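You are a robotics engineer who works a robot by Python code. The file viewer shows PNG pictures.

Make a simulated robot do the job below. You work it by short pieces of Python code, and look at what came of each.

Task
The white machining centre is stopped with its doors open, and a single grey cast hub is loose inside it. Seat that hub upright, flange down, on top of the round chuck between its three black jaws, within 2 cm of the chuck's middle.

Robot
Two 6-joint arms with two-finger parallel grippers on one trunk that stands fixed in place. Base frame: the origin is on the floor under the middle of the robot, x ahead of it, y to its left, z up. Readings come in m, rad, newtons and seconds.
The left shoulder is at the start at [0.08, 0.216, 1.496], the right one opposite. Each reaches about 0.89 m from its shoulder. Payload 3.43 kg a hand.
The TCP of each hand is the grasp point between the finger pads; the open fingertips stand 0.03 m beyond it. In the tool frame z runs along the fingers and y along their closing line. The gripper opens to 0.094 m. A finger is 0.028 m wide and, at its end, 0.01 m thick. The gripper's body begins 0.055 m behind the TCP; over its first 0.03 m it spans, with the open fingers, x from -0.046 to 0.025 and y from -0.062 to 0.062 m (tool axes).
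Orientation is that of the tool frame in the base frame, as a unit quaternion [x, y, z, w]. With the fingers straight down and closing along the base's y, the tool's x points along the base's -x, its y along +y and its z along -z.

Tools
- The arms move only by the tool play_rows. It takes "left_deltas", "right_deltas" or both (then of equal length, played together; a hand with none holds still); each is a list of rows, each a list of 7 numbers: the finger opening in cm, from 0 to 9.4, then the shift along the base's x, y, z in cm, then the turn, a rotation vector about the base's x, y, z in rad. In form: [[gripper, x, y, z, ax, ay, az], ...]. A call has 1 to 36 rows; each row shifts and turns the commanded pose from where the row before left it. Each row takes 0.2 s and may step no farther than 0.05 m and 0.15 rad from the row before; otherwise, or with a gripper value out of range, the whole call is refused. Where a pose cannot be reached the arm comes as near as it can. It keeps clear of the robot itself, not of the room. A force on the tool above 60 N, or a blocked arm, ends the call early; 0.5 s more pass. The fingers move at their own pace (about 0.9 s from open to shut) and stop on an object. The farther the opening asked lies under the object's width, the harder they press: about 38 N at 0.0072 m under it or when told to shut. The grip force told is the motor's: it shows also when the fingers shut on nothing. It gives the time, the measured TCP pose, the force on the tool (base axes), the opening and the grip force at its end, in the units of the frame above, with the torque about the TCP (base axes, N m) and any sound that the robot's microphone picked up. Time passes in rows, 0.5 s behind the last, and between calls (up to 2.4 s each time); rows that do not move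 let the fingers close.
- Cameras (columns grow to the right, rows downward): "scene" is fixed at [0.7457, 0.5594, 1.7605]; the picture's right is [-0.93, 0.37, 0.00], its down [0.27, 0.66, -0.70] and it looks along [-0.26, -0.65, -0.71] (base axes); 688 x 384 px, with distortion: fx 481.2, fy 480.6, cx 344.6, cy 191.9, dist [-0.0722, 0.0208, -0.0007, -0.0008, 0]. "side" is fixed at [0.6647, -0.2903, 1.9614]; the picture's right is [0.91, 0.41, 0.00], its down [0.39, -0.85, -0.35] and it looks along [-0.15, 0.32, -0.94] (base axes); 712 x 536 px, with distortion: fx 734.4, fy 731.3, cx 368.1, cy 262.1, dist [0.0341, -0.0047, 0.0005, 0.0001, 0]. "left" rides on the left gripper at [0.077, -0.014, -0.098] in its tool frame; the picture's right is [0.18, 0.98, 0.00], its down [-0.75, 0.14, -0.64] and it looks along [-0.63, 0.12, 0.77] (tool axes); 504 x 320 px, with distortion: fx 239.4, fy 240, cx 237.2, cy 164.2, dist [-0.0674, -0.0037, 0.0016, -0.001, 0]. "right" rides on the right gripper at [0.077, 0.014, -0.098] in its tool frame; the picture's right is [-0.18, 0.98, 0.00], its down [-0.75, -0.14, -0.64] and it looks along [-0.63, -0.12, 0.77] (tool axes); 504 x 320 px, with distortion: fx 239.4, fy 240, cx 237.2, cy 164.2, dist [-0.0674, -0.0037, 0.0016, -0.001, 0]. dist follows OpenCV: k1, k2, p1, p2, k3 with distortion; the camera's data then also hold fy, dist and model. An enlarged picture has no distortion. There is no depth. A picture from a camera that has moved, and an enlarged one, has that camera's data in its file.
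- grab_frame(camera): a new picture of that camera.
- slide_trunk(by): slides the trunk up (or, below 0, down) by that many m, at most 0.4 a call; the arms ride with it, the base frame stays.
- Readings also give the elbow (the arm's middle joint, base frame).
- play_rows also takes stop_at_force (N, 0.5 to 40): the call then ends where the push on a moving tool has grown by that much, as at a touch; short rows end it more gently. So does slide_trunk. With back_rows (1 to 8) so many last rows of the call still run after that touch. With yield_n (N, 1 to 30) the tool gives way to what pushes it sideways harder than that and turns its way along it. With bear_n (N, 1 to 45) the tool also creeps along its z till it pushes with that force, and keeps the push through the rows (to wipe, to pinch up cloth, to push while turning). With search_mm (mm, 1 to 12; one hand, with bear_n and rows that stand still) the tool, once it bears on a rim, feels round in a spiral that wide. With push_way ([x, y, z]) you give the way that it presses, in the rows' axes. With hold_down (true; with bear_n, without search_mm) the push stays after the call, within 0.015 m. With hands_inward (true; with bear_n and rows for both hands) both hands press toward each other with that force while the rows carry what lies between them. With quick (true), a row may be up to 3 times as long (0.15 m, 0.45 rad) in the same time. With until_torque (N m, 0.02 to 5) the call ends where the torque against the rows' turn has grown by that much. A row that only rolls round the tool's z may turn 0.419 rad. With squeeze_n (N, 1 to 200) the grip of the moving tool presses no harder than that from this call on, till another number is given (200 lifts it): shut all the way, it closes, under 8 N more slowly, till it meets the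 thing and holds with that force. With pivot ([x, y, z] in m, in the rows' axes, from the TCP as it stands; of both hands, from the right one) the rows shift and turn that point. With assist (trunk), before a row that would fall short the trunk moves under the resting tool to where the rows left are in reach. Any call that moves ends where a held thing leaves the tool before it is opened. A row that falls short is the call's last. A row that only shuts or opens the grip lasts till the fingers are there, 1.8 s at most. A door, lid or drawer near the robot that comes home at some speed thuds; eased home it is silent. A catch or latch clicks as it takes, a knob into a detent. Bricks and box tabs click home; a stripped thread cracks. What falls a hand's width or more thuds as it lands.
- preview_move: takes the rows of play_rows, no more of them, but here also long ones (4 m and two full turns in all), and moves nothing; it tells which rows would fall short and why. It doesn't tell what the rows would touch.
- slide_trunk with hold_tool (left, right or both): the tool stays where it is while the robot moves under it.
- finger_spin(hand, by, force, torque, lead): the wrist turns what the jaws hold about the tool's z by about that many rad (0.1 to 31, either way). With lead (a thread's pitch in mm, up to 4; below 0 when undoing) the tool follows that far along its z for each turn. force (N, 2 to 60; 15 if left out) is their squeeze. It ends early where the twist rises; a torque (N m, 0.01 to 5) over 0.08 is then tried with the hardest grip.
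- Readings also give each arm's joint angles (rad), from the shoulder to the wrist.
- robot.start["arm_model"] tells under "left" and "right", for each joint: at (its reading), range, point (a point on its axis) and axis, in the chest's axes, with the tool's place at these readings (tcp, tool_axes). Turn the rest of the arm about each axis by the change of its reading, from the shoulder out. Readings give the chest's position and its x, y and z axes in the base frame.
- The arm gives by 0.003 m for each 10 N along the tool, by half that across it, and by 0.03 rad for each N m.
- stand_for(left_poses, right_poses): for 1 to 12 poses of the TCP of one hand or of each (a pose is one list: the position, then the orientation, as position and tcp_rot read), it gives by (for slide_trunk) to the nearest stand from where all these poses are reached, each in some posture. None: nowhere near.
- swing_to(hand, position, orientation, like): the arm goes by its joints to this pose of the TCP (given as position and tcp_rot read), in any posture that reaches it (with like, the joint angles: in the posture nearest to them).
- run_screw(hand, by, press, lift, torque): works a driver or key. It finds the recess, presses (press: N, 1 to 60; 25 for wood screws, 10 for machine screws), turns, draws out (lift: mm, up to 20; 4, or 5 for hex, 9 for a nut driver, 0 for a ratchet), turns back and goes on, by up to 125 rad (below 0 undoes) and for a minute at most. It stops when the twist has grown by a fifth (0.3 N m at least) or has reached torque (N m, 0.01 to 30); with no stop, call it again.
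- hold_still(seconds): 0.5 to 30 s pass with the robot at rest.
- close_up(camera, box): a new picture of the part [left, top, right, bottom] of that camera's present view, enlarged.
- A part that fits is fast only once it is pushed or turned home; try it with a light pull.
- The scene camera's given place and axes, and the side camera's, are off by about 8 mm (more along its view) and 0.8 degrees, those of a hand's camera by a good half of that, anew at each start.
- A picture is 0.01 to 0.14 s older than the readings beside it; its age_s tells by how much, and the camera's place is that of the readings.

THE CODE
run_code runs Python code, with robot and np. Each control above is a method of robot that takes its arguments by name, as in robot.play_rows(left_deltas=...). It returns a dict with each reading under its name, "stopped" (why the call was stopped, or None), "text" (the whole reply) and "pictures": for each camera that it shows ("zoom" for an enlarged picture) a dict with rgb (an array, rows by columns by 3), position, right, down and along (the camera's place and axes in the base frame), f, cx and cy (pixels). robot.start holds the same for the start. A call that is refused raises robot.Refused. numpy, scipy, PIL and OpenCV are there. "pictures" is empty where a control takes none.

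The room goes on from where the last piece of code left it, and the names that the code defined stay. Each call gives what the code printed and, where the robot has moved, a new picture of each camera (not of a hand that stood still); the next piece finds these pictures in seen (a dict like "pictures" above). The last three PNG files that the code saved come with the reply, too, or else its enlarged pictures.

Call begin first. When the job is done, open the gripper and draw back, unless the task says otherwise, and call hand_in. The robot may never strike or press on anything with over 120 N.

Request:
begin()

```text
The code runs in /workdir/runs/start0.
t: 0.0
left_position: [0.3442, 0.2159, 1.0288]
left_tcp_rot: [-0.001, 1.0, 0.0, 0.0]
left_ft_force: [0.4, 0.4, -0.2]
left_wrist_torque: [-0.01, -0.03, -0.04]
left_grip_width: 0.094
left_grasp_force: 0.0
left_joint angles: [0.0, -0.206, 0.0, 2.215, 0.0, -2.009, 0.0]
left_elbow: [0.0423, 0.2144, 1.1352]
right_position: [0.3459, -0.2165, 1.0304]
right_tcp_rot: [0.0, 1.0, -0.001, 0.0]
right_ft_force: [0.1, 0.1, 0.1]
right_wrist_torque: [0.01, 0.0, -0.04]
right_grip_width: 0.0938
right_grasp_force: 0.0
right_joint angles: [0.0, -0.204, 0.0, 2.215, 0.0, -2.009, 0.0]
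right_elbow: [0.0416, -0.2156, 1.1331]
trunk travel left (down, up): [-0.827, 0.013]
chest position: [0.0005, -0.0005, 1.495]
chest axes: [[1.0, 0.0, -0.0001], [0.0, 1.0, 0.0], [0.0001, 0.0, 1.0]]
at 0 s; pictures: scene, right, left, side
```

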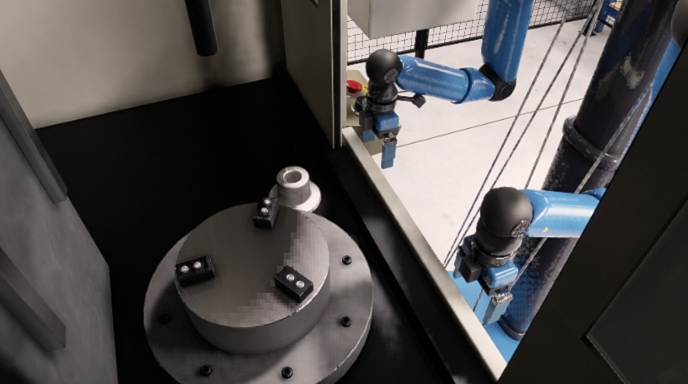

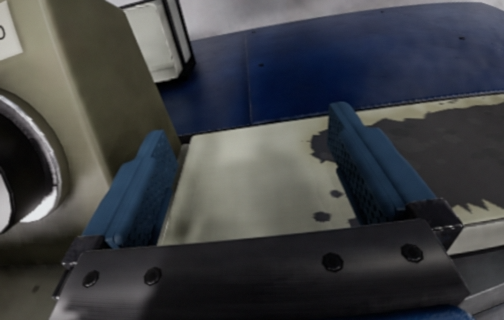

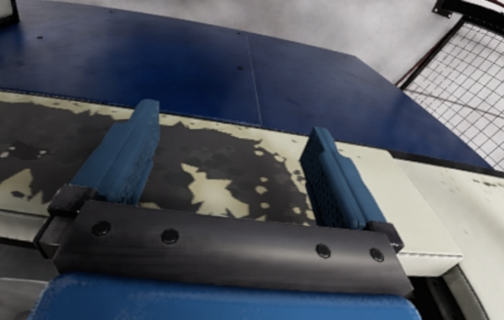

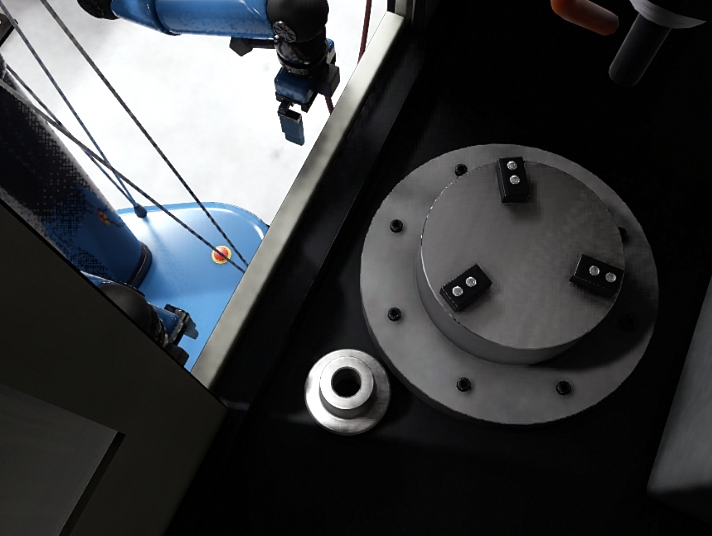

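```python
import json
for k,v in robot.start.items():
    if k not in('pictures','text'): print(k, v)
for k,p in robot.start['pictures'].items():
    print(k,{a:b for a,b in p.items() if a!='rgb'})
from PIL import Image
z1=robot.close_up(camera='side',box=[280,320,420,450])
z2=robot.close_up(camera='scene',box=[240,150,350,240])
print({a:b for a,b in z1['pictures']['zoom'].items() if a!='rgb'}, z1['pictures']['zoom']['rgb'].shape)
print({a:b for a,b in z2['pictures']['zoom'].items() if a!='rgb'}, z2['pictures']['zoom']['rgb'].shape)
```

```text
stopped None
t 0.0
left_position [0.3442, 0.2159, 1.0288]
left_tcp_rot [-0.001, 1.0, 0.0, 0.0]
left_ft_force [0.4, 0.4, -0.2]
left_wrist_torque [-0.01, -0.03, -0.04]
left_grip_width 0.094
left_grasp_force 0.0
left_joint angles [0.0, -0.206, 0.0, 2.215, 0.0, -2.009, 0.0]
left_elbow [0.0423, 0.2144, 1.1352]
right_position [0.3459, -0.2165, 1.0304]
right_tcp_rot [0.0, 1.0, -0.001, 0.0]
right_ft_force [0.1, 0.1, 0.1]
right_wrist_torque [0.01, 0.0, -0.04]
right_grip_width 0.0938
right_grasp_force 0.0
right_joint angles [0.0, -0.204, 0.0, 2.215, 0.0, -2.009, 0.0]
right_elbow [0.0416, -0.2156, 1.1331]
trunk travel left (down, up) [-0.827, 0.013]
chest position [0.0005, -0.0005, 1.495]
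chest axes [[1.0, 0.0, -0.0001], [0.0, 1.0, 0.0], [0.0001, 0.0, 1.0]]
arm_model {'left': {'at': [0.00017, -0.20508, 0.0, 2.21465, 0.00017, -2.00922, 0.00052], 'range': [[-1.8675, 1.8675], [-1.15192, 2.16421], [0.0, 0.0], [0.03491, 2.56563], [-2.86234, 2.86234], [-2.00713, 2.00713], [-3.00197, 3.00197]], 'point': [[0.0798, 0.2156, 0.1021], [0.0798, 0.2156, 0.0002], [0.0577, 0.2156, -0.1062], [0.0423, 0.2156, -0.3622], [0.15, 0.2156, -0.3525], [0.3455, 0.2157, -0.2608], [0.3455, 0.2156, -0.3308]], 'axis': [[-0.0001, 0.0, 1.0], [0.0001, -1.0, 0.0], [0.0, 0.0, 0.0], [0.0001, -1.0, 0.0], [-0.9053, -0.0001, -0.4249], [0.0, -1.0, 0.0002], [-0.0003, 0.0002, 1.0]], 'slides': [False, False, False, False, False, False, False], 'tcp': [0.3455, 0.2156, -0.4658], 'tool_axes': [[-1.0, -0.0005, -0.0003], [-0.0005, 1.0, -0.0002], [0.0003, -0.0002, -1.0]]}, 'right': {'at': [0.0, -0.2049, 0.0, 2.21482, -0.00035, -2.00957, -0.00052], 'range': [[-1.8675, 1.8675], [-1.15192, 2.16421], [0.0, 0.0], [0.03491, 2.56563], [-2.86234, 2.86234], [-2.00713, 2.00713], [-3.00197, 3.00197]], 'point': [[0.0798, -0.2156, 0.1021], [0.0798, -0.2156, 0.0002], [0.0577, -0.2156, -0.1062], [0.0423, -0.2156, -0.3622], [0.15, -0.2156, -0.3525], [0.3455, -0.2156, -0.2606], [0.3455, -0.2156, -0.3306]], 'axis': [[0.0001, 0.0, -1.0], [0.0, -1.0, 0.0], [0.0, 0.0, 0.0], [0.0, -1.0, 0.0], [0.9051, 0.0, 0.4252], [-0.0001, -1.0, 0.0003], [0.0004, -0.0003, -1.0]], 'slides': [False, False, False, False, False, False, False], 'tcp': [0.3456, -0.2157, -0.4656], 'tool_axes': [[-1.0, -0.0004, -0.0004], [-0.0004, 1.0, -0.0003], [0.0004, -0.0003, -1.0]]}}
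scene {'position': array([0.7457, 0.5594, 1.7605]), 'right': array([-0.9273,  0.3742,  0.    ]), 'down': array([ 0.2655,  0.658 , -0.7047]), 'along': array([-0.2637, -0.6535, -0.7095]), 'f': 481.2, 'cx': 344.6, 'cy': 191.9, 'fy': 480.6, 'dist': array([-0.0722,  0.0208, -0.0007, -0.0008,  0.    ]), 'model': 'radial', 'age_s': 0.106}
right {'position': array([ 0.2689, -0.2022,  1.1273]), 'right': array([ 1.844e-01,  9.829e-01, -6.000e-04]), 'down': array([ 0.7542, -0.1411,  0.6413]), 'along': array([ 0.6303, -0.1187, -0.7672]), 'f': 239.4, 'cx': 237.2, 'cy': 164.2, 'fy': 240.0, 'dist': array([-0.0674, -0.0037,  0.0016, -0.001 ,  0.    ]), 'model': 'radial', 'age_s': 0.019}
left {'position': array([0.2698, 0.2023, 1.1274]), 'right': array([-1.865e-01,  9.824e-01,  4.000e-04]), 'down': array([0.7521, 0.1426, 0.6434]), 'along': array([ 0.632 ,  0.1203, -0.7655]), 'f': 239.4, 'cx': 237.2, 'cy': 164.2, 'fy': 240.0, 'dist': array([-0.0674, -0.0037,  0.0016, -0.001 ,  0.    ]), 'model': 'radial', 'age_s': 0.04}
side {'position': array([ 0.6647, -0.2903,  1.9614]), 'right': array([0.9109, 0.4127, 0.    ]), 'down': array([ 0.3859, -0.8518, -0.3542]), 'along': array([-0.1462,  0.3226, -0.9352]), 'f': 734.4, 'cx': 368.1, 'cy': 262.1, 'fy': 731.3, 'dist': array([ 0.0341, -0.0047,  0.0005,  0.0001,  0.    ]), 'model': 'radial', 'age_s': 0.07}
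{'position': array([ 0.6647, -0.2903,  1.9614]), 'right': array([0.9109, 0.4127, 0.    ]), 'down': array([ 0.3859, -0.8518, -0.3542]), 'along': array([-0.1462,  0.3226, -0.9352]), 'f': 3040.5, 'cx': 430.7, 'cy': -240.6, 'age_s': 0.07} (539, 712, 3)
{'position': array([0.7457, 0.5594, 1.7605]), 'right': array([-0.9273,  0.3742,  0.    ]), 'down': array([ 0.2655,  0.658 , -0.7047]), 'along': array([-0.2637, -0.6535, -0.7095]), 'f': 2034.4, 'cx': 554.4, 'cy': 177.8, 'age_s': 0.106} (382, 688, 3)
at 0 s; pictures: 002_zoom.png, 003_zoom.png
```

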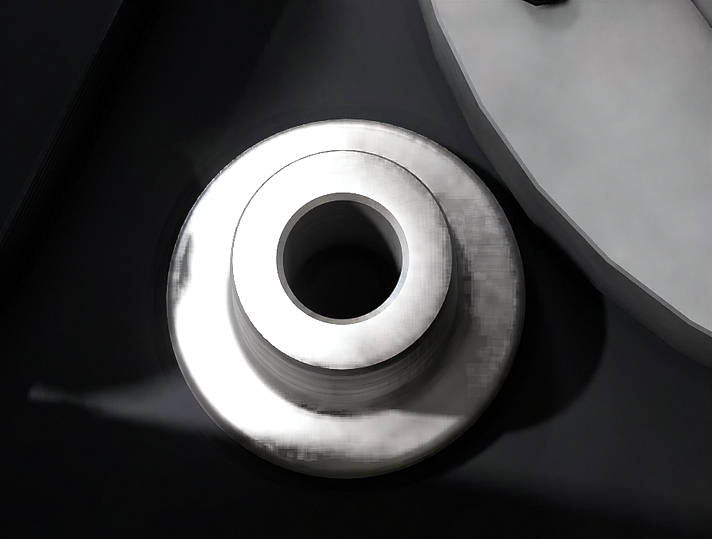

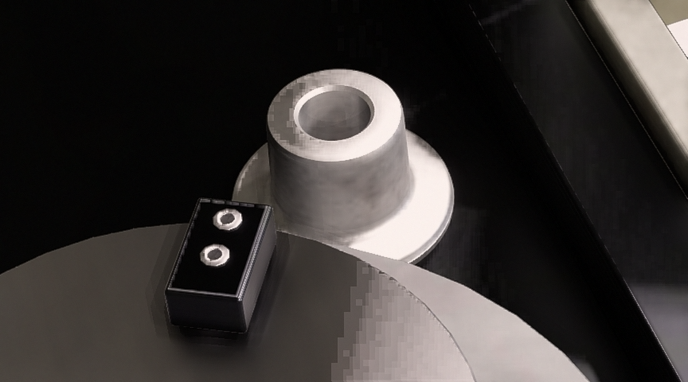

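```python
import cv2
def ray(p,u,v):
    if 'dist' in p and p.get('dist') is not None:
        K=np.array([[p['f'],0,p['cx']],[0,p.get('fy',p['f']),p['cy']],[0,0,1.]])
        x,y=cv2.undistortPoints(np.array([[[u,v]]],float),K,np.array(p['dist'],float))[0,0]
    else:
        x=(u-p['cx'])/p['f'];y=(v-p['cy'])/p['f']
    d=np.array(p['along'])+x*np.array(p['right'])+y*np.array(p['down'])
    return np.array(p['position']),d/np.linalg.norm(d)
def tri(*rs):
    A=np.zeros((3,3));b=np.zeros(3)
    for o,d in rs:
        M=np.eye(3)-np.outer(d,d);A+=M;b+=M@o
    X=np.linalg.solve(A,b)
    return X,[float(np.linalg.norm(np.cross(X-o,d))) for o,d in rs]
def onz(r,z):
    o,d=r;return o+d*(z-o[2])/d[2]
def proj(p,X):
    X=np.array(X,float)-np.array(p['position'])
    x,y,z=X@np.array(p['right']),X@np.array(p['down']),X@np.array(p['along'])
    x/=z;y/=z
    if p.get('dist') is not None:
        k1,k2,p1,p2,k3=p['dist'];r2=x*x+y*y;s=1+k1*r2+k2*r2*r2
        x,y=x*s+2*p1*x*y+p2*(r2+2*x*x),y*s+p1*(r2+2*y*y)+2*p2*x*y
    return p['cx']+p['f']*x,p['cy']+p.get('fy',p['f'])*y
Z1=z1['pictures']['zoom'];Z2=z2['pictures']['zoom']
print(tri(ray(Z1,342,259),ray(Z2,335,114)))
z3=robot.close_up(camera='side',box=[390,140,660,380])
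z4=robot.close_up(camera='scene',box=[150,185,370,345])
Z3=z3['pictures']['zoom'];Z4=z4['pictures']['zoom']
```

```text
(array([ 0.57275768, -0.14072702,  1.08699843]), [0.004324401269592564, 0.004324401269592527])
at 0 s; pictures: 004_zoom.png, 005_zoom.png
```

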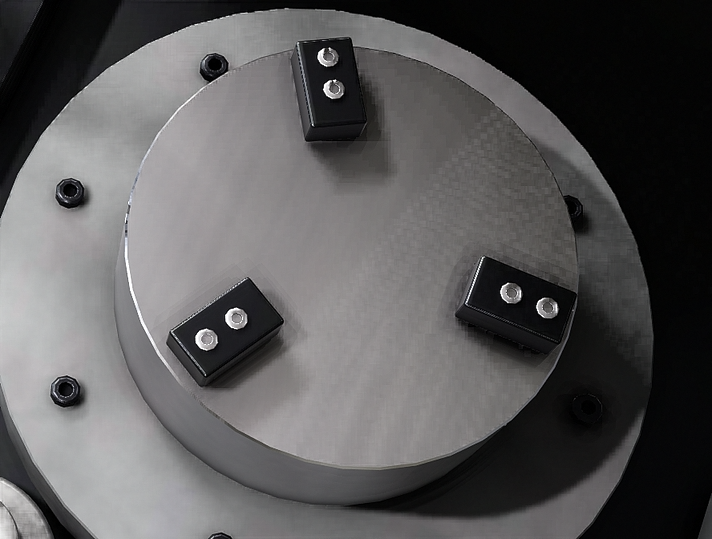

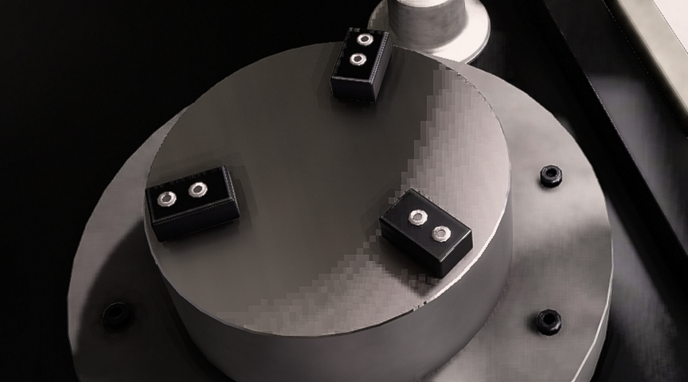

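```python
pairs={'A_out':((206,339),(366,39)),'A_in':((236,318),(358,59)),'B_out':((328,57),(441,233)),'B_in':((334,89),(418,216)),'C_out':((547,308),(167,198)),'C_in':((511,293),(198,189))}
P={}
for k,(a,b) in pairs.items():
    P[k],e=tri(ray(Z3,*a),ray(Z4,*b));print(k,P[k].round(4),np.round(e,4))
c=np.mean(list(P.values()),axis=0);print('centre',c)
for k in P: print(k,np.linalg.norm(P[k]-c))
def circ(pts):
    pts=np.array(pts);A=np.c_[2*pts[:,:2],np.ones(len(pts))];b=(pts[:,:2]**2).sum(1)
    s=np.linalg.lstsq(A,b,rcond=None)[0];r=np.sqrt(s[2]+s[0]**2+s[1]**2);return s[:2].round(4),round(r,4),np.abs(np.linalg.norm(pts[:,:2]-s[:2],axis=1)-r).max().round(4)
rim3=[(126,235),(150,147),(222,74),(400,54),(500,107),(578,255),(510,420),(370,468),(250,435),(155,345)]
rim4=[(145,200),(200,100),(300,48),(440,70),(511,175),(480,258),(415,310),(310,336),(200,303)]
for z in np.arange(1.10,1.17,0.01):
    print(round(z,3),circ([onz(ray(Z3,*p),z) for p in rim3]),circ([onz(ray(Z4,*p),z) for p in rim4]))
# hub
top1=[(231,259),(342,150),(453,259),(342,369)]
top2=[(267,116),(335,69),(402,113),(335,162)]
print('top',circ([onz(ray(Z1,*p),1.087) for p in top1]),circ([onz(ray(Z2,*p),1.087) for p in top2]))
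fl1=[(167,297),(345,119),(524,297),(345,474),(220,171),(472,172)]
fl2=[(234,190),(266,144),(410,131),(454,192),(425,250),(442,160)]
for z in np.arange(1.0,1.07,0.01):
    print(round(z,3),circ([onz(ray(Z1,*p),z) for p in fl1]),circ([onz(ray(Z2,*p),z) for p in fl2]))
```

```text
A_out [ 0.6519 -0.009   1.1724] [0.0042 0.0042]
A_in [0.662  0.0078 1.1723] [0.0046 0.0046]
B_out [0.6526 0.1678 1.1711] [0.0049 0.0049]
B_in [0.6622 0.1508 1.1716] [0.0048 0.0048]
C_out [0.8052 0.079  1.1719] [0.0054 0.0054]
C_in [0.7859 0.0792 1.1718] [0.0053 0.0053]
centre [0.70329975 0.07926499 1.17184707]
A_out 0.10215609876228639
A_in 0.0825791959647342
B_out 0.10204118835077887
B_in 0.08249080553212483
C_out 0.10191845938623882
C_in 0.08257578096606069
1.1 (array([0.7004, 0.1027]), np.float64(0.1276), np.float64(0.0007)) (array([0.7055, 0.0424]), np.float64(0.1298), np.float64(0.0047))
1.11 (array([0.7   , 0.0982]), np.float64(0.1261), np.float64(0.0007)) (array([0.7061, 0.0503]), np.float64(0.1278), np.float64(0.0046))
1.12 (array([0.6996, 0.0936]), np.float64(0.1246), np.float64(0.0007)) (array([0.7068, 0.0581]), np.float64(0.1258), np.float64(0.0046))
1.13 (array([0.6991, 0.089 ]), np.float64(0.1232), np.float64(0.0007)) (array([0.7074, 0.0659]), np.float64(0.1239), np.float64(0.0045))
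1.14 (array([0.6987, 0.0845]), np.float64(0.1217), np.float64(0.0007)) (array([0.708 , 0.0737]), np.float64(0.1219), np.float64(0.0044))
1.15 (array([0.6983, 0.0799]), np.float64(0.1202), np.float64(0.0007)) (array([0.7086, 0.0816]), np.float64(0.1199), np.float64(0.0044))
1.16 (array([0.6979, 0.0754]), np.float64(0.1187), np.float64(0.0007)) (array([0.7092, 0.0894]), np.float64(0.118), np.float64(0.0043))
top (array([ 0.5683, -0.1399]), np.float64(0.032), np.float64(0.0001)) (array([ 0.5774, -0.1404]), np.float64(0.0325), np.float64(0.0001))
1.0 (array([ 0.5643, -0.1346]), np.float64(0.0565), np.float64(0.0003)) (array([ 0.5705, -0.17  ]), np.float64(0.0582), np.float64(0.0009))
1.01 (array([ 0.5654, -0.1363]), np.float64(0.0559), np.float64(0.0003)) (array([ 0.5728, -0.1604]), np.float64(0.0574), np.float64(0.0009))
1.02 (array([ 0.5664, -0.1379]), np.float64(0.0553), np.float64(0.0003)) (array([ 0.5751, -0.1508]), np.float64(0.0567), np.float64(0.0009))
1.03 (array([ 0.5675, -0.1395]), np.float64(0.0547), np.float64(0.0003)) (array([ 0.5774, -0.1412]), np.float64(0.0559), np.float64(0.0009))
1.04 (array([ 0.5685, -0.1411]), np.float64(0.0541), np.float64(0.0003)) (array([ 0.5797, -0.1316]), np.float64(0.0551), np.float64(0.0009))
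1.05 (array([ 0.5696, -0.1427]), np.float64(0.0535), np.float64(0.0003)) (array([ 0.582, -0.122]), np.float64(0.0544), np.float64(0.0008))
1.06 (array([ 0.5706, -0.1443]), np.float64(0.0529), np.float64(0.0003)) (array([ 0.5843, -0.1124]), np.float64(0.0536), np.float64(0.0008))
1.07 (array([ 0.5716, -0.146 ]), np.float64(0.0523), np.float64(0.0003)) (array([ 0.5866, -0.1028]), np.float64(0.0529), np.float64(0.0008))
at 0 s; pictures: none, as the robot has not moved
```

```python
def bright(rgb,g=0.45,s=2):
    a=(255*(rgb/255.)**g).astype(np.uint8)
    return Image.fromarray(a).resize((rgb.shape[1]*s,rgb.shape[0]*s),Image.LANCZOS)
S=robot.start['pictures']
bright(S['scene']['rgb']).save('a.png');bright(S['side']['rgb']).save('b.png')
```

```text
at 0 s; pictures: a.png, b.png
```

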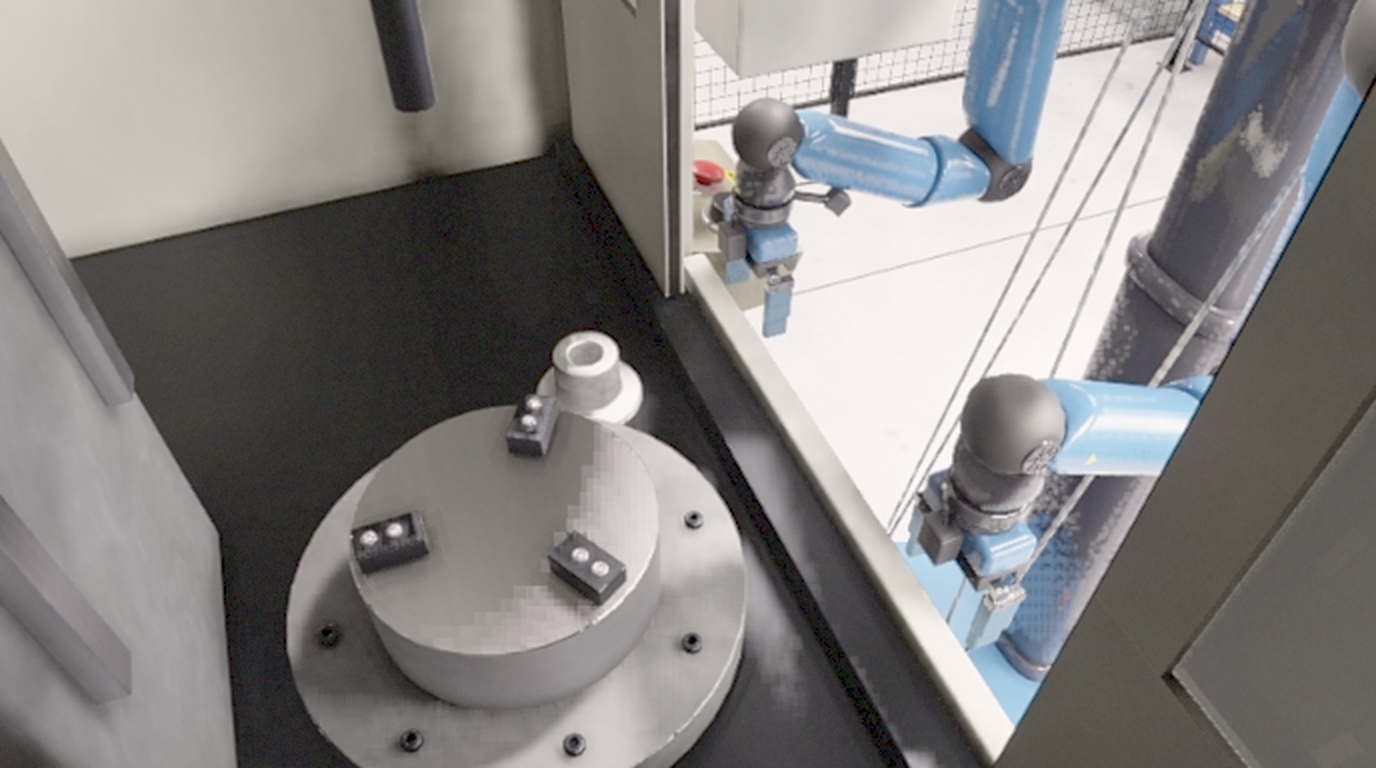

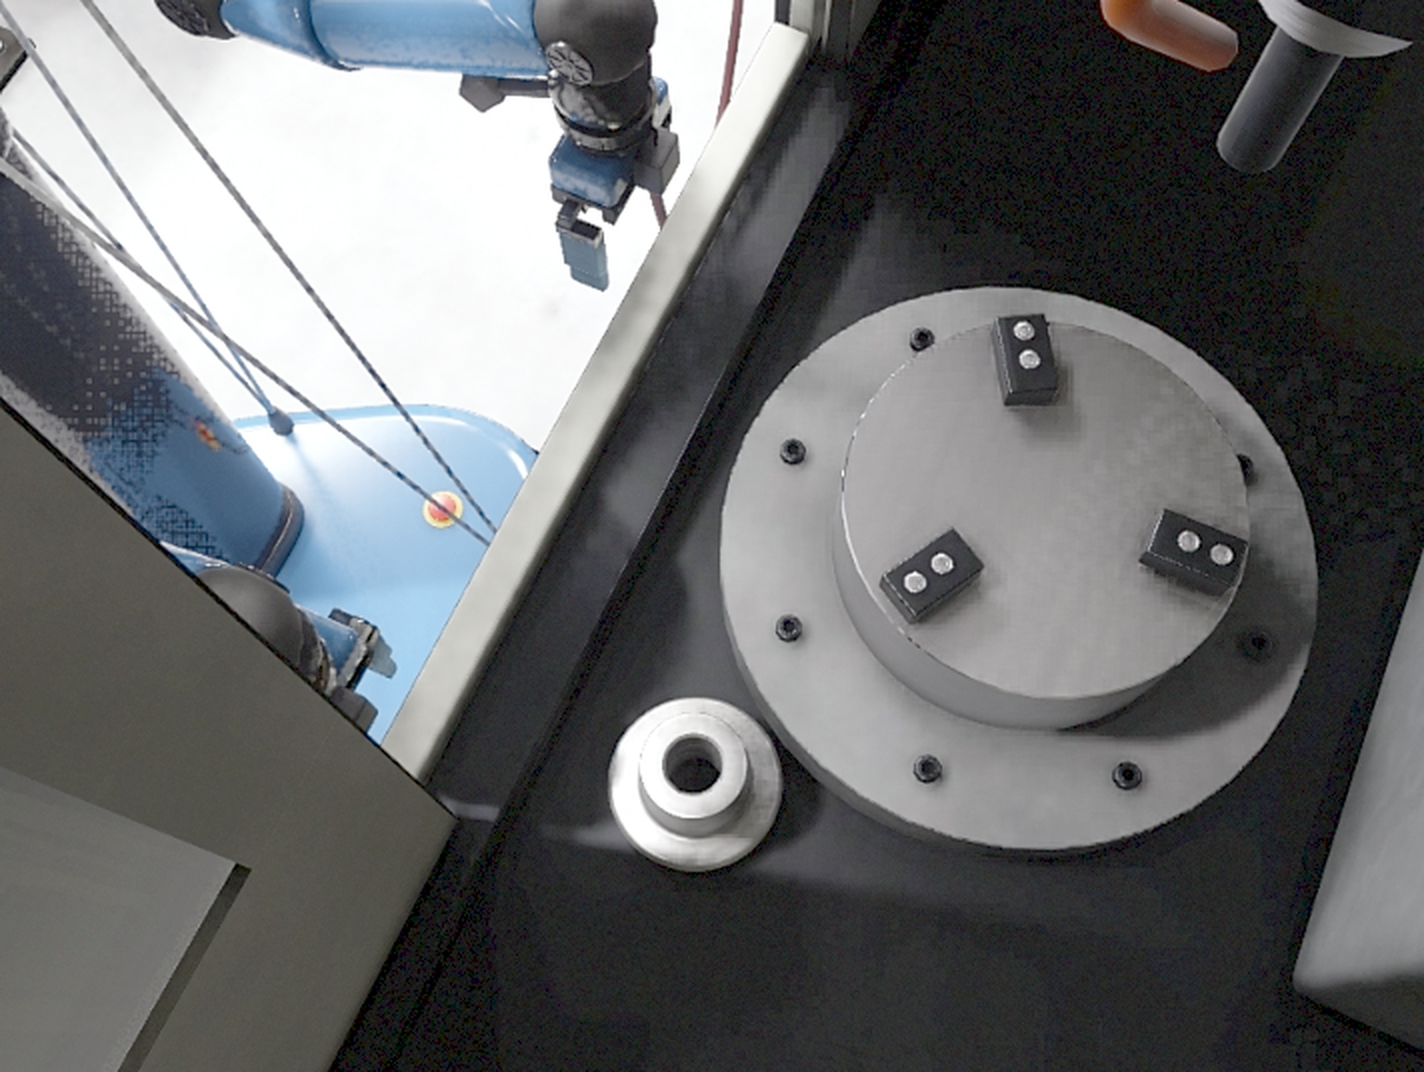

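```python
sc,sd=S['scene'],S['side']
def R(p,u,v): return ray(p,u/2-0.25,v/2-0.25)
print('door R bottom',tri(R(sc,665,296),R(sd,457,820)))
print('tool tip',tri(R(sc,414,100),R(sd,1250,148)))
def line_int(p1,a,b,p2,c,d):
    o1,d1=R(p1,*a);_,d2=R(p1,*b);n1=np.cross(d1,d2)
    out=[]
    for q in (c,d):
        o,dd=R(p2,*q);t=((o1-o)@n1)/(dd@n1);out.append((o+t*dd).round(3))
    return out
print('sill outer',line_int(sc,(700,255),(1012,728),sd,(778,25),(382,745)))
print('sill inner',line_int(sc,(686,270),(990,762),sd,(808,45),(420,783)))
print('door edge (vertical) side',[onz(R(sd,*q),z).round(3) for q,z in [((457,820),1.05),((457,820),1.08),((457,820),1.1)]])
# right door edge vertical line
print(line_int(sc,(665,296),(665,0),sd,(457,820),(0,402)))
print(line_int(sc,(683,292),(680,0),sd,(457,820),(0,402)))
# left door edge
print(line_int(sd,(820,65),(830,0),sc,(1000,765),(1376,80)))
print('left door corner guess', onz(R(sd,840,70),1.07), onz(R(sd,808,40),1.09))
# robot check: fingers
for n,X in [('L',[0.3442,0.2159-0.052,0.999]),('R',[0.3459,-0.2165+0.052,1.0004])]:
    print(n,np.array(proj(sc,X))*2,np.array(proj(sd,X))*2)
print(np.array(proj(sc,[0.3442,0.2159+0.052,0.999]))*2)
```

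```text
door R bottom (array([ 0.45378664, -0.22600767,  1.06126142]), [0.004978596752154337, 0.004978596752154197])
tool tip (array([0.7055138 , 0.07612413, 1.50884554]), [0.0025670157116701483, 0.0025670157116700113])
sill outer [array([0.37 , 0.44 , 1.008]), array([ 0.369, -0.199,  1.011])]
sill inner [array([0.392, 0.452, 0.982]), array([ 0.413, -0.213,  1.045])]
door edge (vertical) side [array([ 0.446, -0.224,  1.05 ]), array([ 0.453, -0.227,  1.08 ]), array([ 0.458, -0.228,  1.1  ])]
[array([ 0.457, -0.228,  1.097]), array([ 0.448, -0.226,  1.65 ])]
[array([ 0.438, -0.222,  1.018]), array([ 0.44 , -0.223,  1.639])]
[array([0.43 , 0.379, 1.081]), array([0.452, 0.392, 1.626])]
left door corner guess [0.4465896  0.37448299 1.07      ] [0.42015614 0.37419711 1.09      ]
L [925.99072331 562.80296142] [595.70175284 297.02862807]
R [775.0955582  343.55477836] [380.05800543 688.14194223]
[987.84999702 653.74443985]
at 0 s; pictures: none, as the robot has not moved
```

```python
from scipy.spatial.transform import Rotation as Rot
from scipy.optimize import least_squares
AM=robot.start['arm_model']['left']
def fk(q,chest=np.array([0.0005,-0.0005,1.495])):
    Rm=np.eye(3);t=np.zeros(3);pts=[]
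    for i in range(7):
        p=np.array(AM['point'][i]);a=np.array(AM['axis'][i])
        pts.append(Rm@p+t+chest)
        if np.linalg.norm(a)<.5: continue
        r=Rot.from_rotvec(a/np.linalg.norm(a)*(q[i]-AM['at'][i])).as_matrix()
        t=Rm@(p-r@p)+t;Rm=Rm@r
    return Rm@np.array(AM['tcp'])+t+chest,Rm@np.array(AM['tool_axes']).T,pts
R0=Rot.from_quat([0,1,0,0])
def ori(tilt,yaw): return Rot.from_euler('z',yaw,degrees=True)*Rot.from_euler('y',-tilt,degrees=True)*R0
def ik(X,Rr,q0):
    idx=[0,1,3,4,5,6]
    def f(x):
        q=np.zeros(7);q[idx]=x;p,Rm,_=fk(q)
        return np.r_[p-X,0.2*(Rot.from_matrix(Rm)*Rr.inv()).as_rotvec()]
    s=least_squares(f,np.array(q0)[idx]);q=np.zeros(7);q[idx]=s.x;return q,np.abs(s.fun).max()
q=robot.start['left_joint angles']
print(ori(25,0).as_matrix().round(2))
for X,t,y in [((0.344,0.216,1.08),10,0),((0.35,0.216,1.13),20,0),((0.37,0.216,1.18),30,0),((0.42,0.2,1.23),35,-3),((0.48,0.1,1.25),30,-16),((0.573,-0.14,1.25),25,-36),((0.573,-0.14,1.07),25,-36),((0.703,0.079,1.25),25,-12),((0.703,0.079,1.2),25,-12)]:
    q,e=ik(np.array(X),ori(t,y),q);p,Rm,pts=fk(q);print(X,t,y,q.round(2),round(e,4),'elbow',pts[3].round(3),'wrist',pts[5].round(3))
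# plate
pl_sd=[(722,560),(790,370),(1020,288),(1250,400),(1317,600),(1230,780),(1020,848),(800,740)]
pl_sc=[(288,610),(330,510),(745,590),(700,470),(640,428),(720,690),(310,700)]
for z in np.arange(1.02,1.10,0.01): print(round(z,2),circ([onz(R(sd,*p),z) for p in pl_sd]),circ([onz(R(sc,*p),z) for p in pl_sc]))
for z in (1.5,1.55,1.6,1.65): print(onz(R(sd,1225,48),z).round(3),onz(R(sd,1110,10),z).round(3))
```

```text
[[-0.91  0.    0.42]
 [ 0.    1.    0.  ]
 [-0.42  0.   -0.91]]
(0.344, 0.216, 1.08) 10 0 [ 0.   -0.26  0.    2.42  0.   -1.99 -0.  ] 0.0 elbow [0.024 0.215 1.135] wrist [0.308 0.216 1.282]
(0.35, 0.216, 1.13) 20 0 [ 0.   -0.27  0.    2.58  0.   -1.96 -0.  ] 0.0 elbow [0.021 0.215 1.136] wrist [0.28  0.216 1.323]
(0.37, 0.216, 1.18) 30 0 [ 0.   -0.21  0.    2.68  0.   -1.94 -0.  ] 0.0 elbow [0.04  0.215 1.133] wrist [0.268 0.216 1.358]
(0.42, 0.2, 1.23) 35 -3 [-0.04  0.02  0.    2.65  0.01 -2.05 -0.01] 0.0 elbow [0.123 0.213 1.133] wrist [0.303 0.206 1.398]
(0.48, 0.1, 1.25) 30 -16 [-0.28  0.29  0.    2.39 -0.   -2.16  0.  ] 0.0 elbow [0.215 0.176 1.159] wrist [0.382 0.128 1.428]
(0.573, -0.14, 1.25) 25 -36 [-0.62  0.71  0.    1.62  0.   -1.89 -0.  ] 0.0 elbow [0.295 0.061 1.245] wrist [ 0.503 -0.089  1.436]
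(0.573, -0.14, 1.07) 25 -36 [-0.62  0.5   0.    1.38  0.   -1.44 -0.  ] 0.0 elbow [0.248 0.094 1.195] wrist [ 0.503 -0.089  1.256]
(0.703, 0.079, 1.25) 25 -12 [-0.22  0.78  0.    1.47 -0.   -1.82  0.01] 0.0 elbow [0.355 0.155 1.264] wrist [0.618 0.097 1.436]
(0.703, 0.079, 1.2) 25 -12 [-0.22  0.71  0.    1.44 -0.   -1.71  0.01] 0.0 elbow [0.338 0.158 1.244] wrist [0.618 0.097 1.386]
1.02 (array([0.698, 0.099]), np.float64(0.2022), np.float64(0.0015)) (array([0.7043, 0.0472]), np.float64(0.2068), np.float64(0.0043))
1.03 (array([0.6977, 0.0949]), np.float64(0.2001), np.float64(0.0015)) (array([0.7049, 0.0541]), np.float64(0.204), np.float64(0.0042))
1.04 (array([0.6973, 0.0908]), np.float64(0.1979), np.float64(0.0015)) (array([0.7055, 0.061 ]), np.float64(0.2012), np.float64(0.0042))
1.05 (array([0.697 , 0.0866]), np.float64(0.1958), np.float64(0.0015)) (array([0.706 , 0.0679]), np.float64(0.1984), np.float64(0.0041))
1.06 (array([0.6966, 0.0825]), np.float64(0.1936), np.float64(0.0015)) (array([0.7066, 0.0748]), np.float64(0.1956), np.float64(0.0041))
1.07 (array([0.6963, 0.0784]), np.float64(0.1915), np.float64(0.0015)) (array([0.7071, 0.0818]), np.float64(0.1929), np.float64(0.004))
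1.08 (array([0.6959, 0.0742]), np.float64(0.1893), np.float64(0.0014)) (array([0.7077, 0.0887]), np.float64(0.1901), np.float64(0.0039))
1.09 (array([0.6956, 0.0701]), np.float64(0.1872), np.float64(0.0014)) (array([0.7082, 0.0956]), np.float64(0.1873), np.float64(0.0039))
1.1 (array([0.6952, 0.0659]), np.float64(0.185), np.float64(0.0014)) (array([0.7088, 0.1025]), np.float64(0.1845), np.float64(0.0038))
[0.681 0.123 1.5  ] [0.636 0.122 1.5  ]
[0.68  0.078 1.55 ] [0.639 0.077 1.55 ]
[0.678 0.033 1.6  ] [0.642 0.033 1.6  ]
[ 0.676 -0.011  1.65 ] [ 0.645 -0.012  1.65 ]
at 0 s; pictures: none, as the robot has not moved
```

```python
cur={'p':np.array(robot.start['left_position']),'R':Rot.from_quat(robot.start['left_tcp_rot']),'g':9.4}
def rows_to(wps,g=None,step=0.02,astep=0.06):
    p,Rr=cur['p'].copy(),cur['R'];g=cur['g'] if g is None else g;rows=[]
    for X,Rt in wps:
        X=np.array(X,float);d=X-p;rv=(Rt*Rr.inv()).as_rotvec()
        n=max(1,int(np.ceil(max(np.linalg.norm(d)/step,np.linalg.norm(rv)/astep))))
        rows+=[[g,*(100*d/n).tolist(),*(rv/n).tolist()]]*n;p,Rr=X,Rt
    return rows
def show(r):
    print('stopped',r['stopped'])
    for k in r:
        if k.startswith('left_') or k in('right_position','right_ft_force','chest position','t') or 'sound' in k: print(' ',k,r[k])
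def go(wps,g=None,step=0.02,astep=0.06,tail=0,**kw):
    rows=rows_to(wps,g,step,astep);g=rows[0][0];rows+=[[g,0,0,0,0,0,0]]*tail
    r=robot.play_rows(left_deltas=rows,**kw)
    cur['p']=np.array(r['left_position']);cur['R']=Rot.from_quat(r['left_tcp_rot']);cur['g']=g
    show(r);return r
wps=[((0.340,0.216,1.075),ori(10,0)),((0.340,0.17,1.11),ori(17,-10)),((0.345,0.10,1.15),ori(24,-23))]
q=robot.start['left_joint angles']
for X,Rr in wps:
    q,e=ik(np.array(X),Rr,q);print(q.round(2))
pv=robot.preview_move(left_deltas=rows_to(wps));print(pv['text'])
def ony(r,y):
    o,d=r;return o+d*(y-o[1])/d[1]
print([ony(R(sc,703,253),y).round(3) for y in(-0.22,-0.24,-0.26)],[ony(R(sd,778,25),y).round(3) for y in(0.38,0.40,0.42)])
```

```text
[ 0.   -0.28  0.    2.42  0.   -1.97 -0.  ]
[-0.17 -0.29  0.    2.53  0.   -1.95 -0.  ]
[-0.41 -0.21  0.    2.59 -0.01 -1.96  0.01]
left hand would fall short: row 10, 11, 12 (row 10: joint 3 at its end (1 is at the shoulder); short by 0.008 m and 0.035 rad; no clear posture reaches the last pose from here; it does with the tool turned by [-0.227, 0.087, -0.105] rad about the base axes; with assist the robot looks for a place from which the rows are in reach)
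[array([ 0.415, -0.22 ,  1.113]), array([ 0.407, -0.24 ,  1.097]), array([ 0.398, -0.26 ,  1.08 ])] [array([0.394, 0.38 , 1.087]), array([0.386, 0.4  , 1.061]), array([0.378, 0.42 , 1.034])]
at 0 s; pictures: scene, side
```

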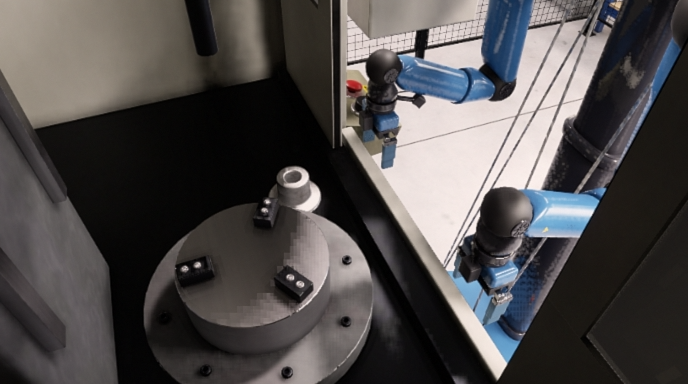

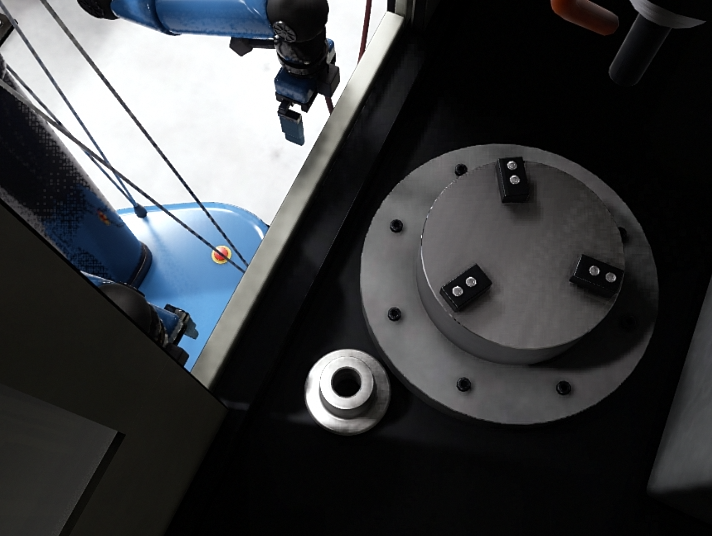

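```python
wps=[((0.342,0.205,1.075),ori(10,-2)),((0.345,0.13,1.115),ori(16,-18)),((0.35,0.04,1.165),ori(23,-33))]
q=robot.start['left_joint angles']
for X,Rr in wps:
    q,e=ik(np.array(X),Rr,q);print(q.round(2),fk(q)[2][3].round(3))
pv=robot.preview_move(left_deltas=rows_to(wps));print(pv['text'])
if 'fall short' not in pv['text'] or 'no row' in pv['text']:
    r=go(wps[:1],step=0.012,astep=0.04)
```

```text
[-0.04 -0.27  0.    2.41 -0.   -1.97  0.  ] [0.02  0.217 1.136]
[-0.31 -0.22  0.    2.5   0.   -2.   -0.  ] [0.039 0.228 1.133]
[-0.58 -0.07  0.    2.53  0.   -2.06  0.  ] [0.09  0.209 1.131]
left hand would fall short: row 12 (row 12: joint 5 at its end (1 is at the shoulder); short by 0.019 m and 0.052 rad; no clear posture reaches the last pose from here; it does with the tool turned by [0.035, -0.244, 0.07] rad about the base axes; with assist the robot looks for a place from which the rows are in reach)
at 0 s; pictures: scene, side
```

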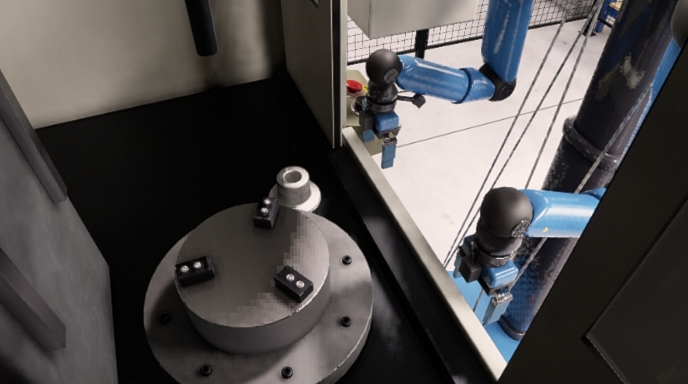

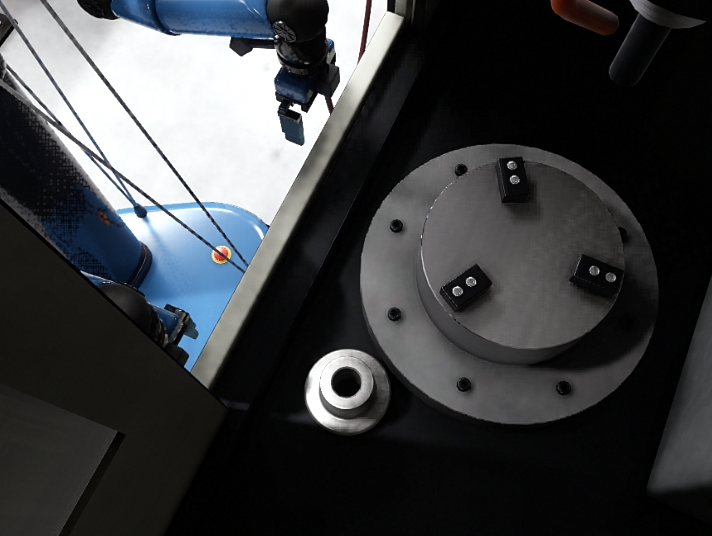

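```python
wps=[((0.342,0.205,1.075),ori(11,-2)),((0.345,0.13,1.115),ori(19,-18)),((0.355,0.03,1.165),ori(29,-34))]
q=robot.start['left_joint angles']
for X,Rr in wps:
    q,e=ik(np.array(X),Rr,q);print(q.round(2),fk(q)[2][3].round(3))
pv=robot.preview_move(left_deltas=rows_to(wps));print(pv['text'])
if 'would fall short' not in pv['text']:
    r=go(wps,step=0.015,astep=0.04)
```

```text
[-0.04 -0.28  0.    2.42 -0.   -1.95  0.  ] [0.016 0.218 1.137]
[-0.31 -0.26  0.    2.52  0.   -1.93 -0.  ] [0.026 0.233 1.135]
[-0.59 -0.12  0.    2.54  0.   -1.91 -0.  ] [0.075 0.219 1.131]
every row is in reach
stopped None
  t 4.9
  left_position [0.3567, 0.0295, 1.1662]
  left_tcp_rot [0.284, 0.925, -0.075, 0.243]
  left_ft_force [0.0, -0.4, -0.1]
  left_wrist_torque [0.01, -0.01, -0.02]
  left_grip_width 0.094
  left_grasp_force 0.0
  left_joint angles [-0.592, -0.115, 0.0, 2.534, 0.002, -1.908, 0.0]
  left_elbow [0.0757, 0.2166, 1.1323]
  right_position [0.3461, -0.2167, 1.0301]
  right_ft_force [0.9, 0.1, -0.6]
  chest position [0.0006, -0.0008, 1.495]
at 5 s; pictures: scene, left, side
```

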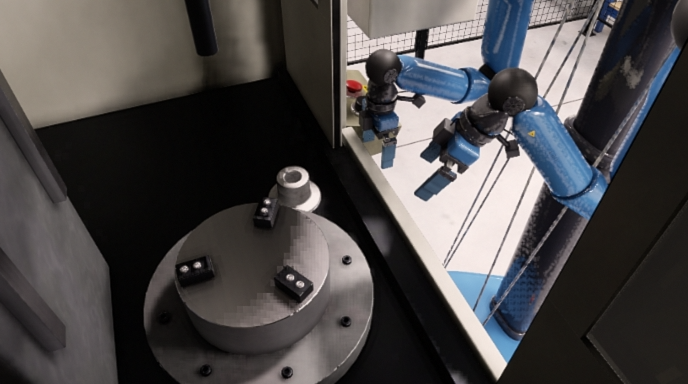

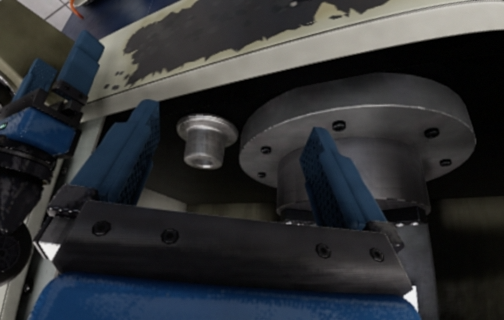

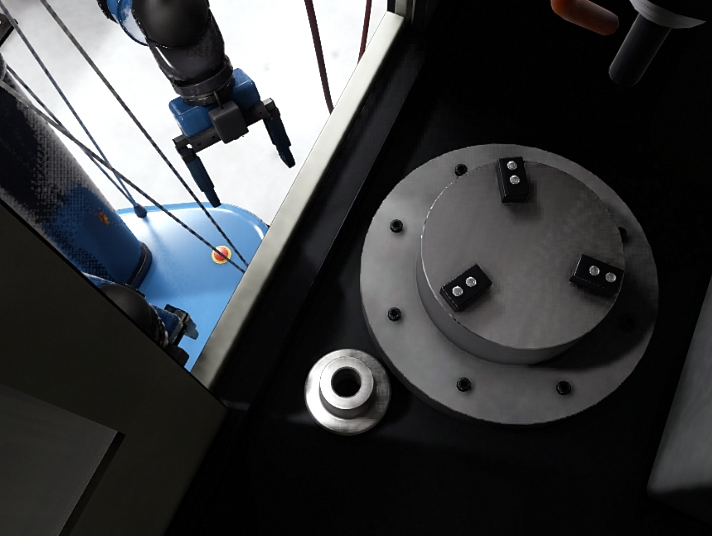

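```python
L=seen['left'];L1=L
print({a:b for a,b in L.items() if a!='rgb'})
print('cam in scene',proj(sc,L['position']),'side',proj(sd,L['position']))
print('hub top',proj(L,[0.573,-0.140,1.087]),'flange',proj(L,[0.573,-0.14,1.031]))
bright(L['rgb'],0.6,3).save('a.png')
za=robot.close_up(camera='scene',box=[390,50,590,220])['pictures']['zoom']
zb=robot.close_up(camera='side',box=[100,0,380,220])['pictures']['zoom']
Image.fromarray(za['rgb']).save('b.png');Image.fromarray(zb['rgb']).save('c.png')
```

```text
{'position': array([0.2543, 0.0815, 1.2138]), 'right': array([ 0.4162,  0.9047, -0.0905]), 'down': array([ 0.3643, -0.0747,  0.9282]), 'along': array([ 0.833 , -0.4194, -0.3608]), 'f': 239.4, 'cx': 237.2, 'cy': 164.2, 'fy': 240.0, 'dist': array([-0.0674, -0.0037,  0.0016, -0.001 ,  0.    ]), 'model': 'radial', 'age_s': 0.017}
cam in scene (np.float64(503.727912972044), np.float64(157.5988077108565)) side (np.float64(183.3054614434514), np.float64(86.56967302079593))
hub top (np.float64(203.89293619312866), np.float64(173.07913164897386)) flange (np.float64(208.350056667065), np.float64(143.2984745313702))
at 5 s; pictures: a.png, b.png, c.png
```

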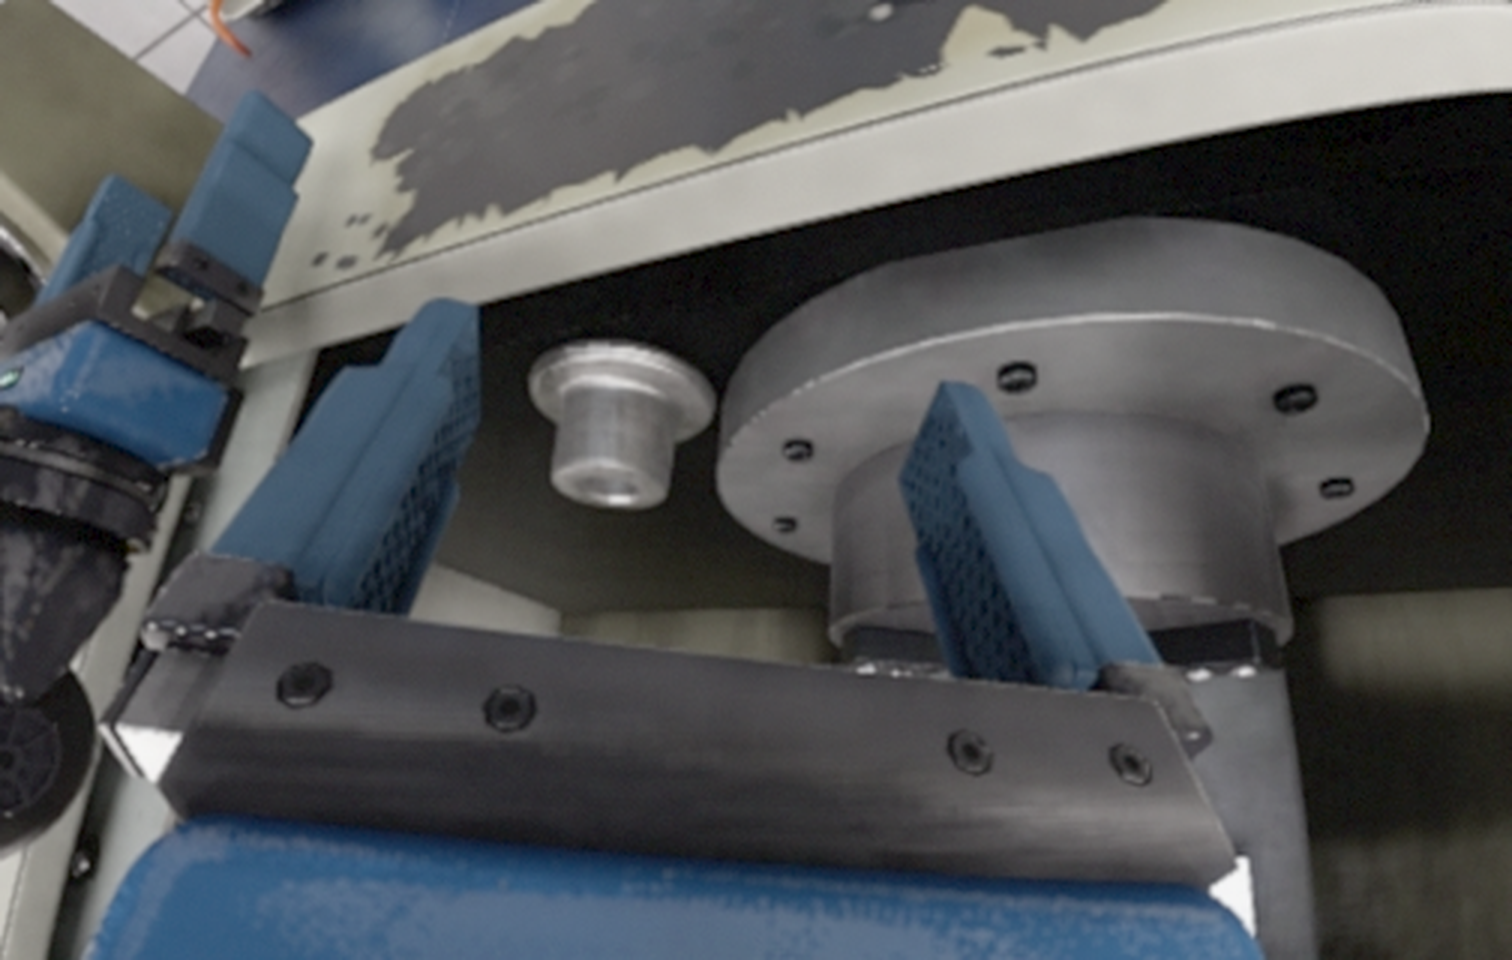

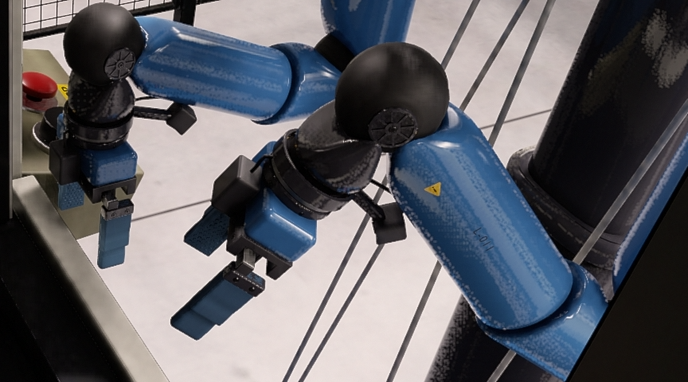

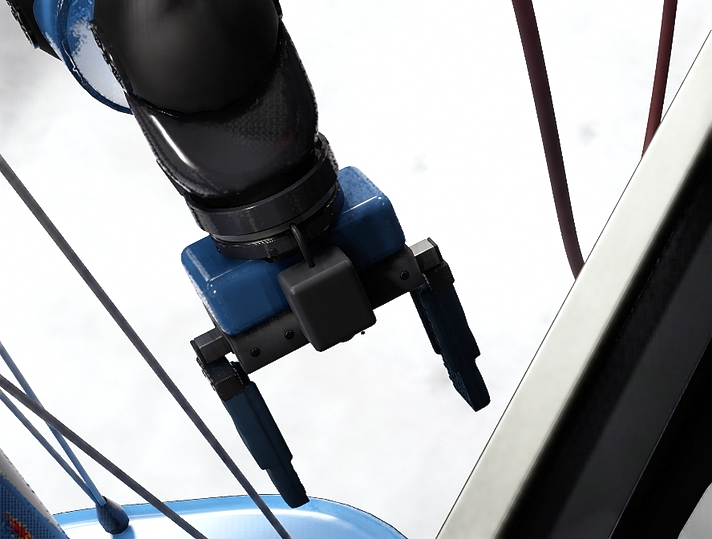

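```python
def R3(p,u,v): return ray(p,(u+.5)/3-.5,(v+.5)/3-.5)
def plane(r1,r2): n=np.cross(r1[1],r2[1]);return r1[0],n/np.linalg.norm(n)
def hit(pl,r): return (r[0]+r[1]*((pl[0]-r[0])@pl[1])/(r[1]@pl[1])).round(3)
po=plane(R(sc,700,255),R(sc,1012,728));pi_=plane(R(sc,686,270),R(sc,990,762))
print('outer',hit(po,R3(L,400,272)),hit(po,R3(L,1200,35)));print('inner',hit(pi_,R3(L,500,298)),hit(pi_,R3(L,1400,103)))
print('hub',tri(R3(L,611,482),ray(Z1,342,259)),tri(R3(L,611,482),ray(Z2,335,114)))
wps=[((0.42,-0.01,1.19),ori(30,-36)),((0.50,-0.075,1.20),ori(25,-42))]
q=r['left_joint angles']
for X,Rr in wps:
    q,e=ik(np.array(X),Rr,q);print(q.round(2),fk(q)[2][3].round(3))
pv=robot.preview_move(left_deltas=rows_to(wps));print(pv['text'])
```

```text
outer [ 0.392 -0.124  1.056] [0.39  0.127 1.051]
inner [ 0.419 -0.099  1.055] [0.42  0.177 1.052]
hub (array([ 0.5653995 , -0.13794722,  1.06731659]), [0.0014689349710668247, 0.0014689349710669448]) (array([ 0.57436472, -0.15139486,  1.06716683]), [0.006900180114829049, 0.0069001801148290106])
[-0.57  0.12  0.    2.36  0.03 -1.96 -0.04] [0.148 0.172 1.14 ]
[-0.58  0.42  0.    1.97  0.07 -1.96 -0.11] [0.232 0.116 1.179]
every row is in reach
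at 5 s; pictures: scene, side
```

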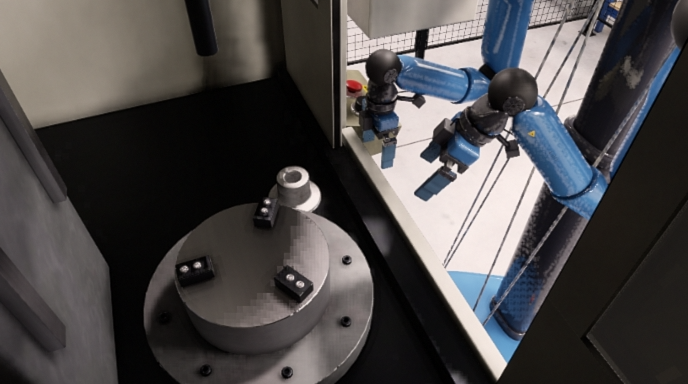

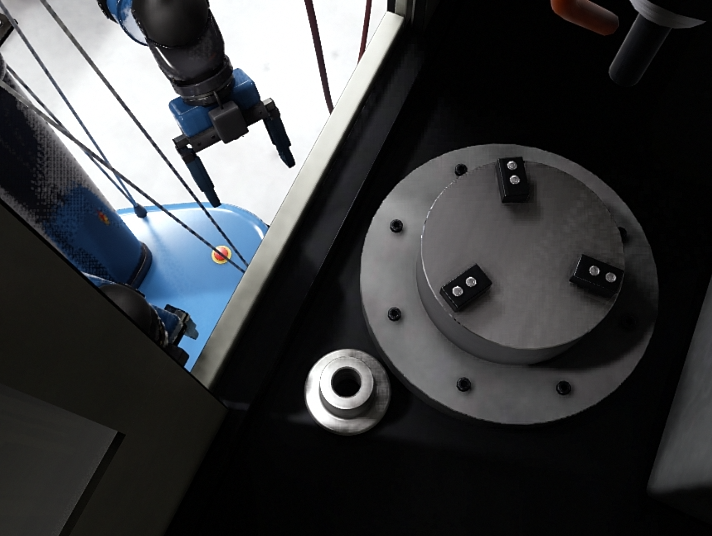

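```python
r1=r
r=go(wps,step=0.018,astep=0.04);r2=r
def zoom(cam,box,name):
    z=robot.close_up(camera=cam,box=box)['pictures']['zoom'];Image.fromarray(z['rgb']).save(name);return z
L2=robot.grab_frame(camera='left')['pictures']['left']
u,v=proj(L2,[0.57,-0.14,1.04]);print(u,v)
H2=zoom('left',[int(u-79),int(v-50),int(u+79),int(v+50)],'a.png')
zc=zoom('scene',[270,70,470,210],'b.png');zd=zoom('side',[200,190,440,440],'c.png')
```

```text
stopped None
  t 7.8
  left_position [0.5001, -0.0751, 1.1996]
  left_tcp_rot [0.349, 0.913, -0.077, 0.197]
  left_ft_force [1.0, -0.1, 0.1]
  left_wrist_torque [0.01, 0.02, 0.02]
  left_grip_width 0.094
  left_grasp_force 0.1
  left_joint angles [-0.578, 0.422, 0.0, 1.965, 0.072, -1.963, -0.112]
  left_elbow [0.2327, 0.1176, 1.1772]
  right_position [0.346, -0.2164, 1.0302]
  right_ft_force [-0.5, -0.5, 0.7]
  chest position [0.0004, -0.0004, 1.495]
232.0482820093235 74.50459085096892
at 8 s; pictures: scene, left, side, a.png, b.png, c.png
```

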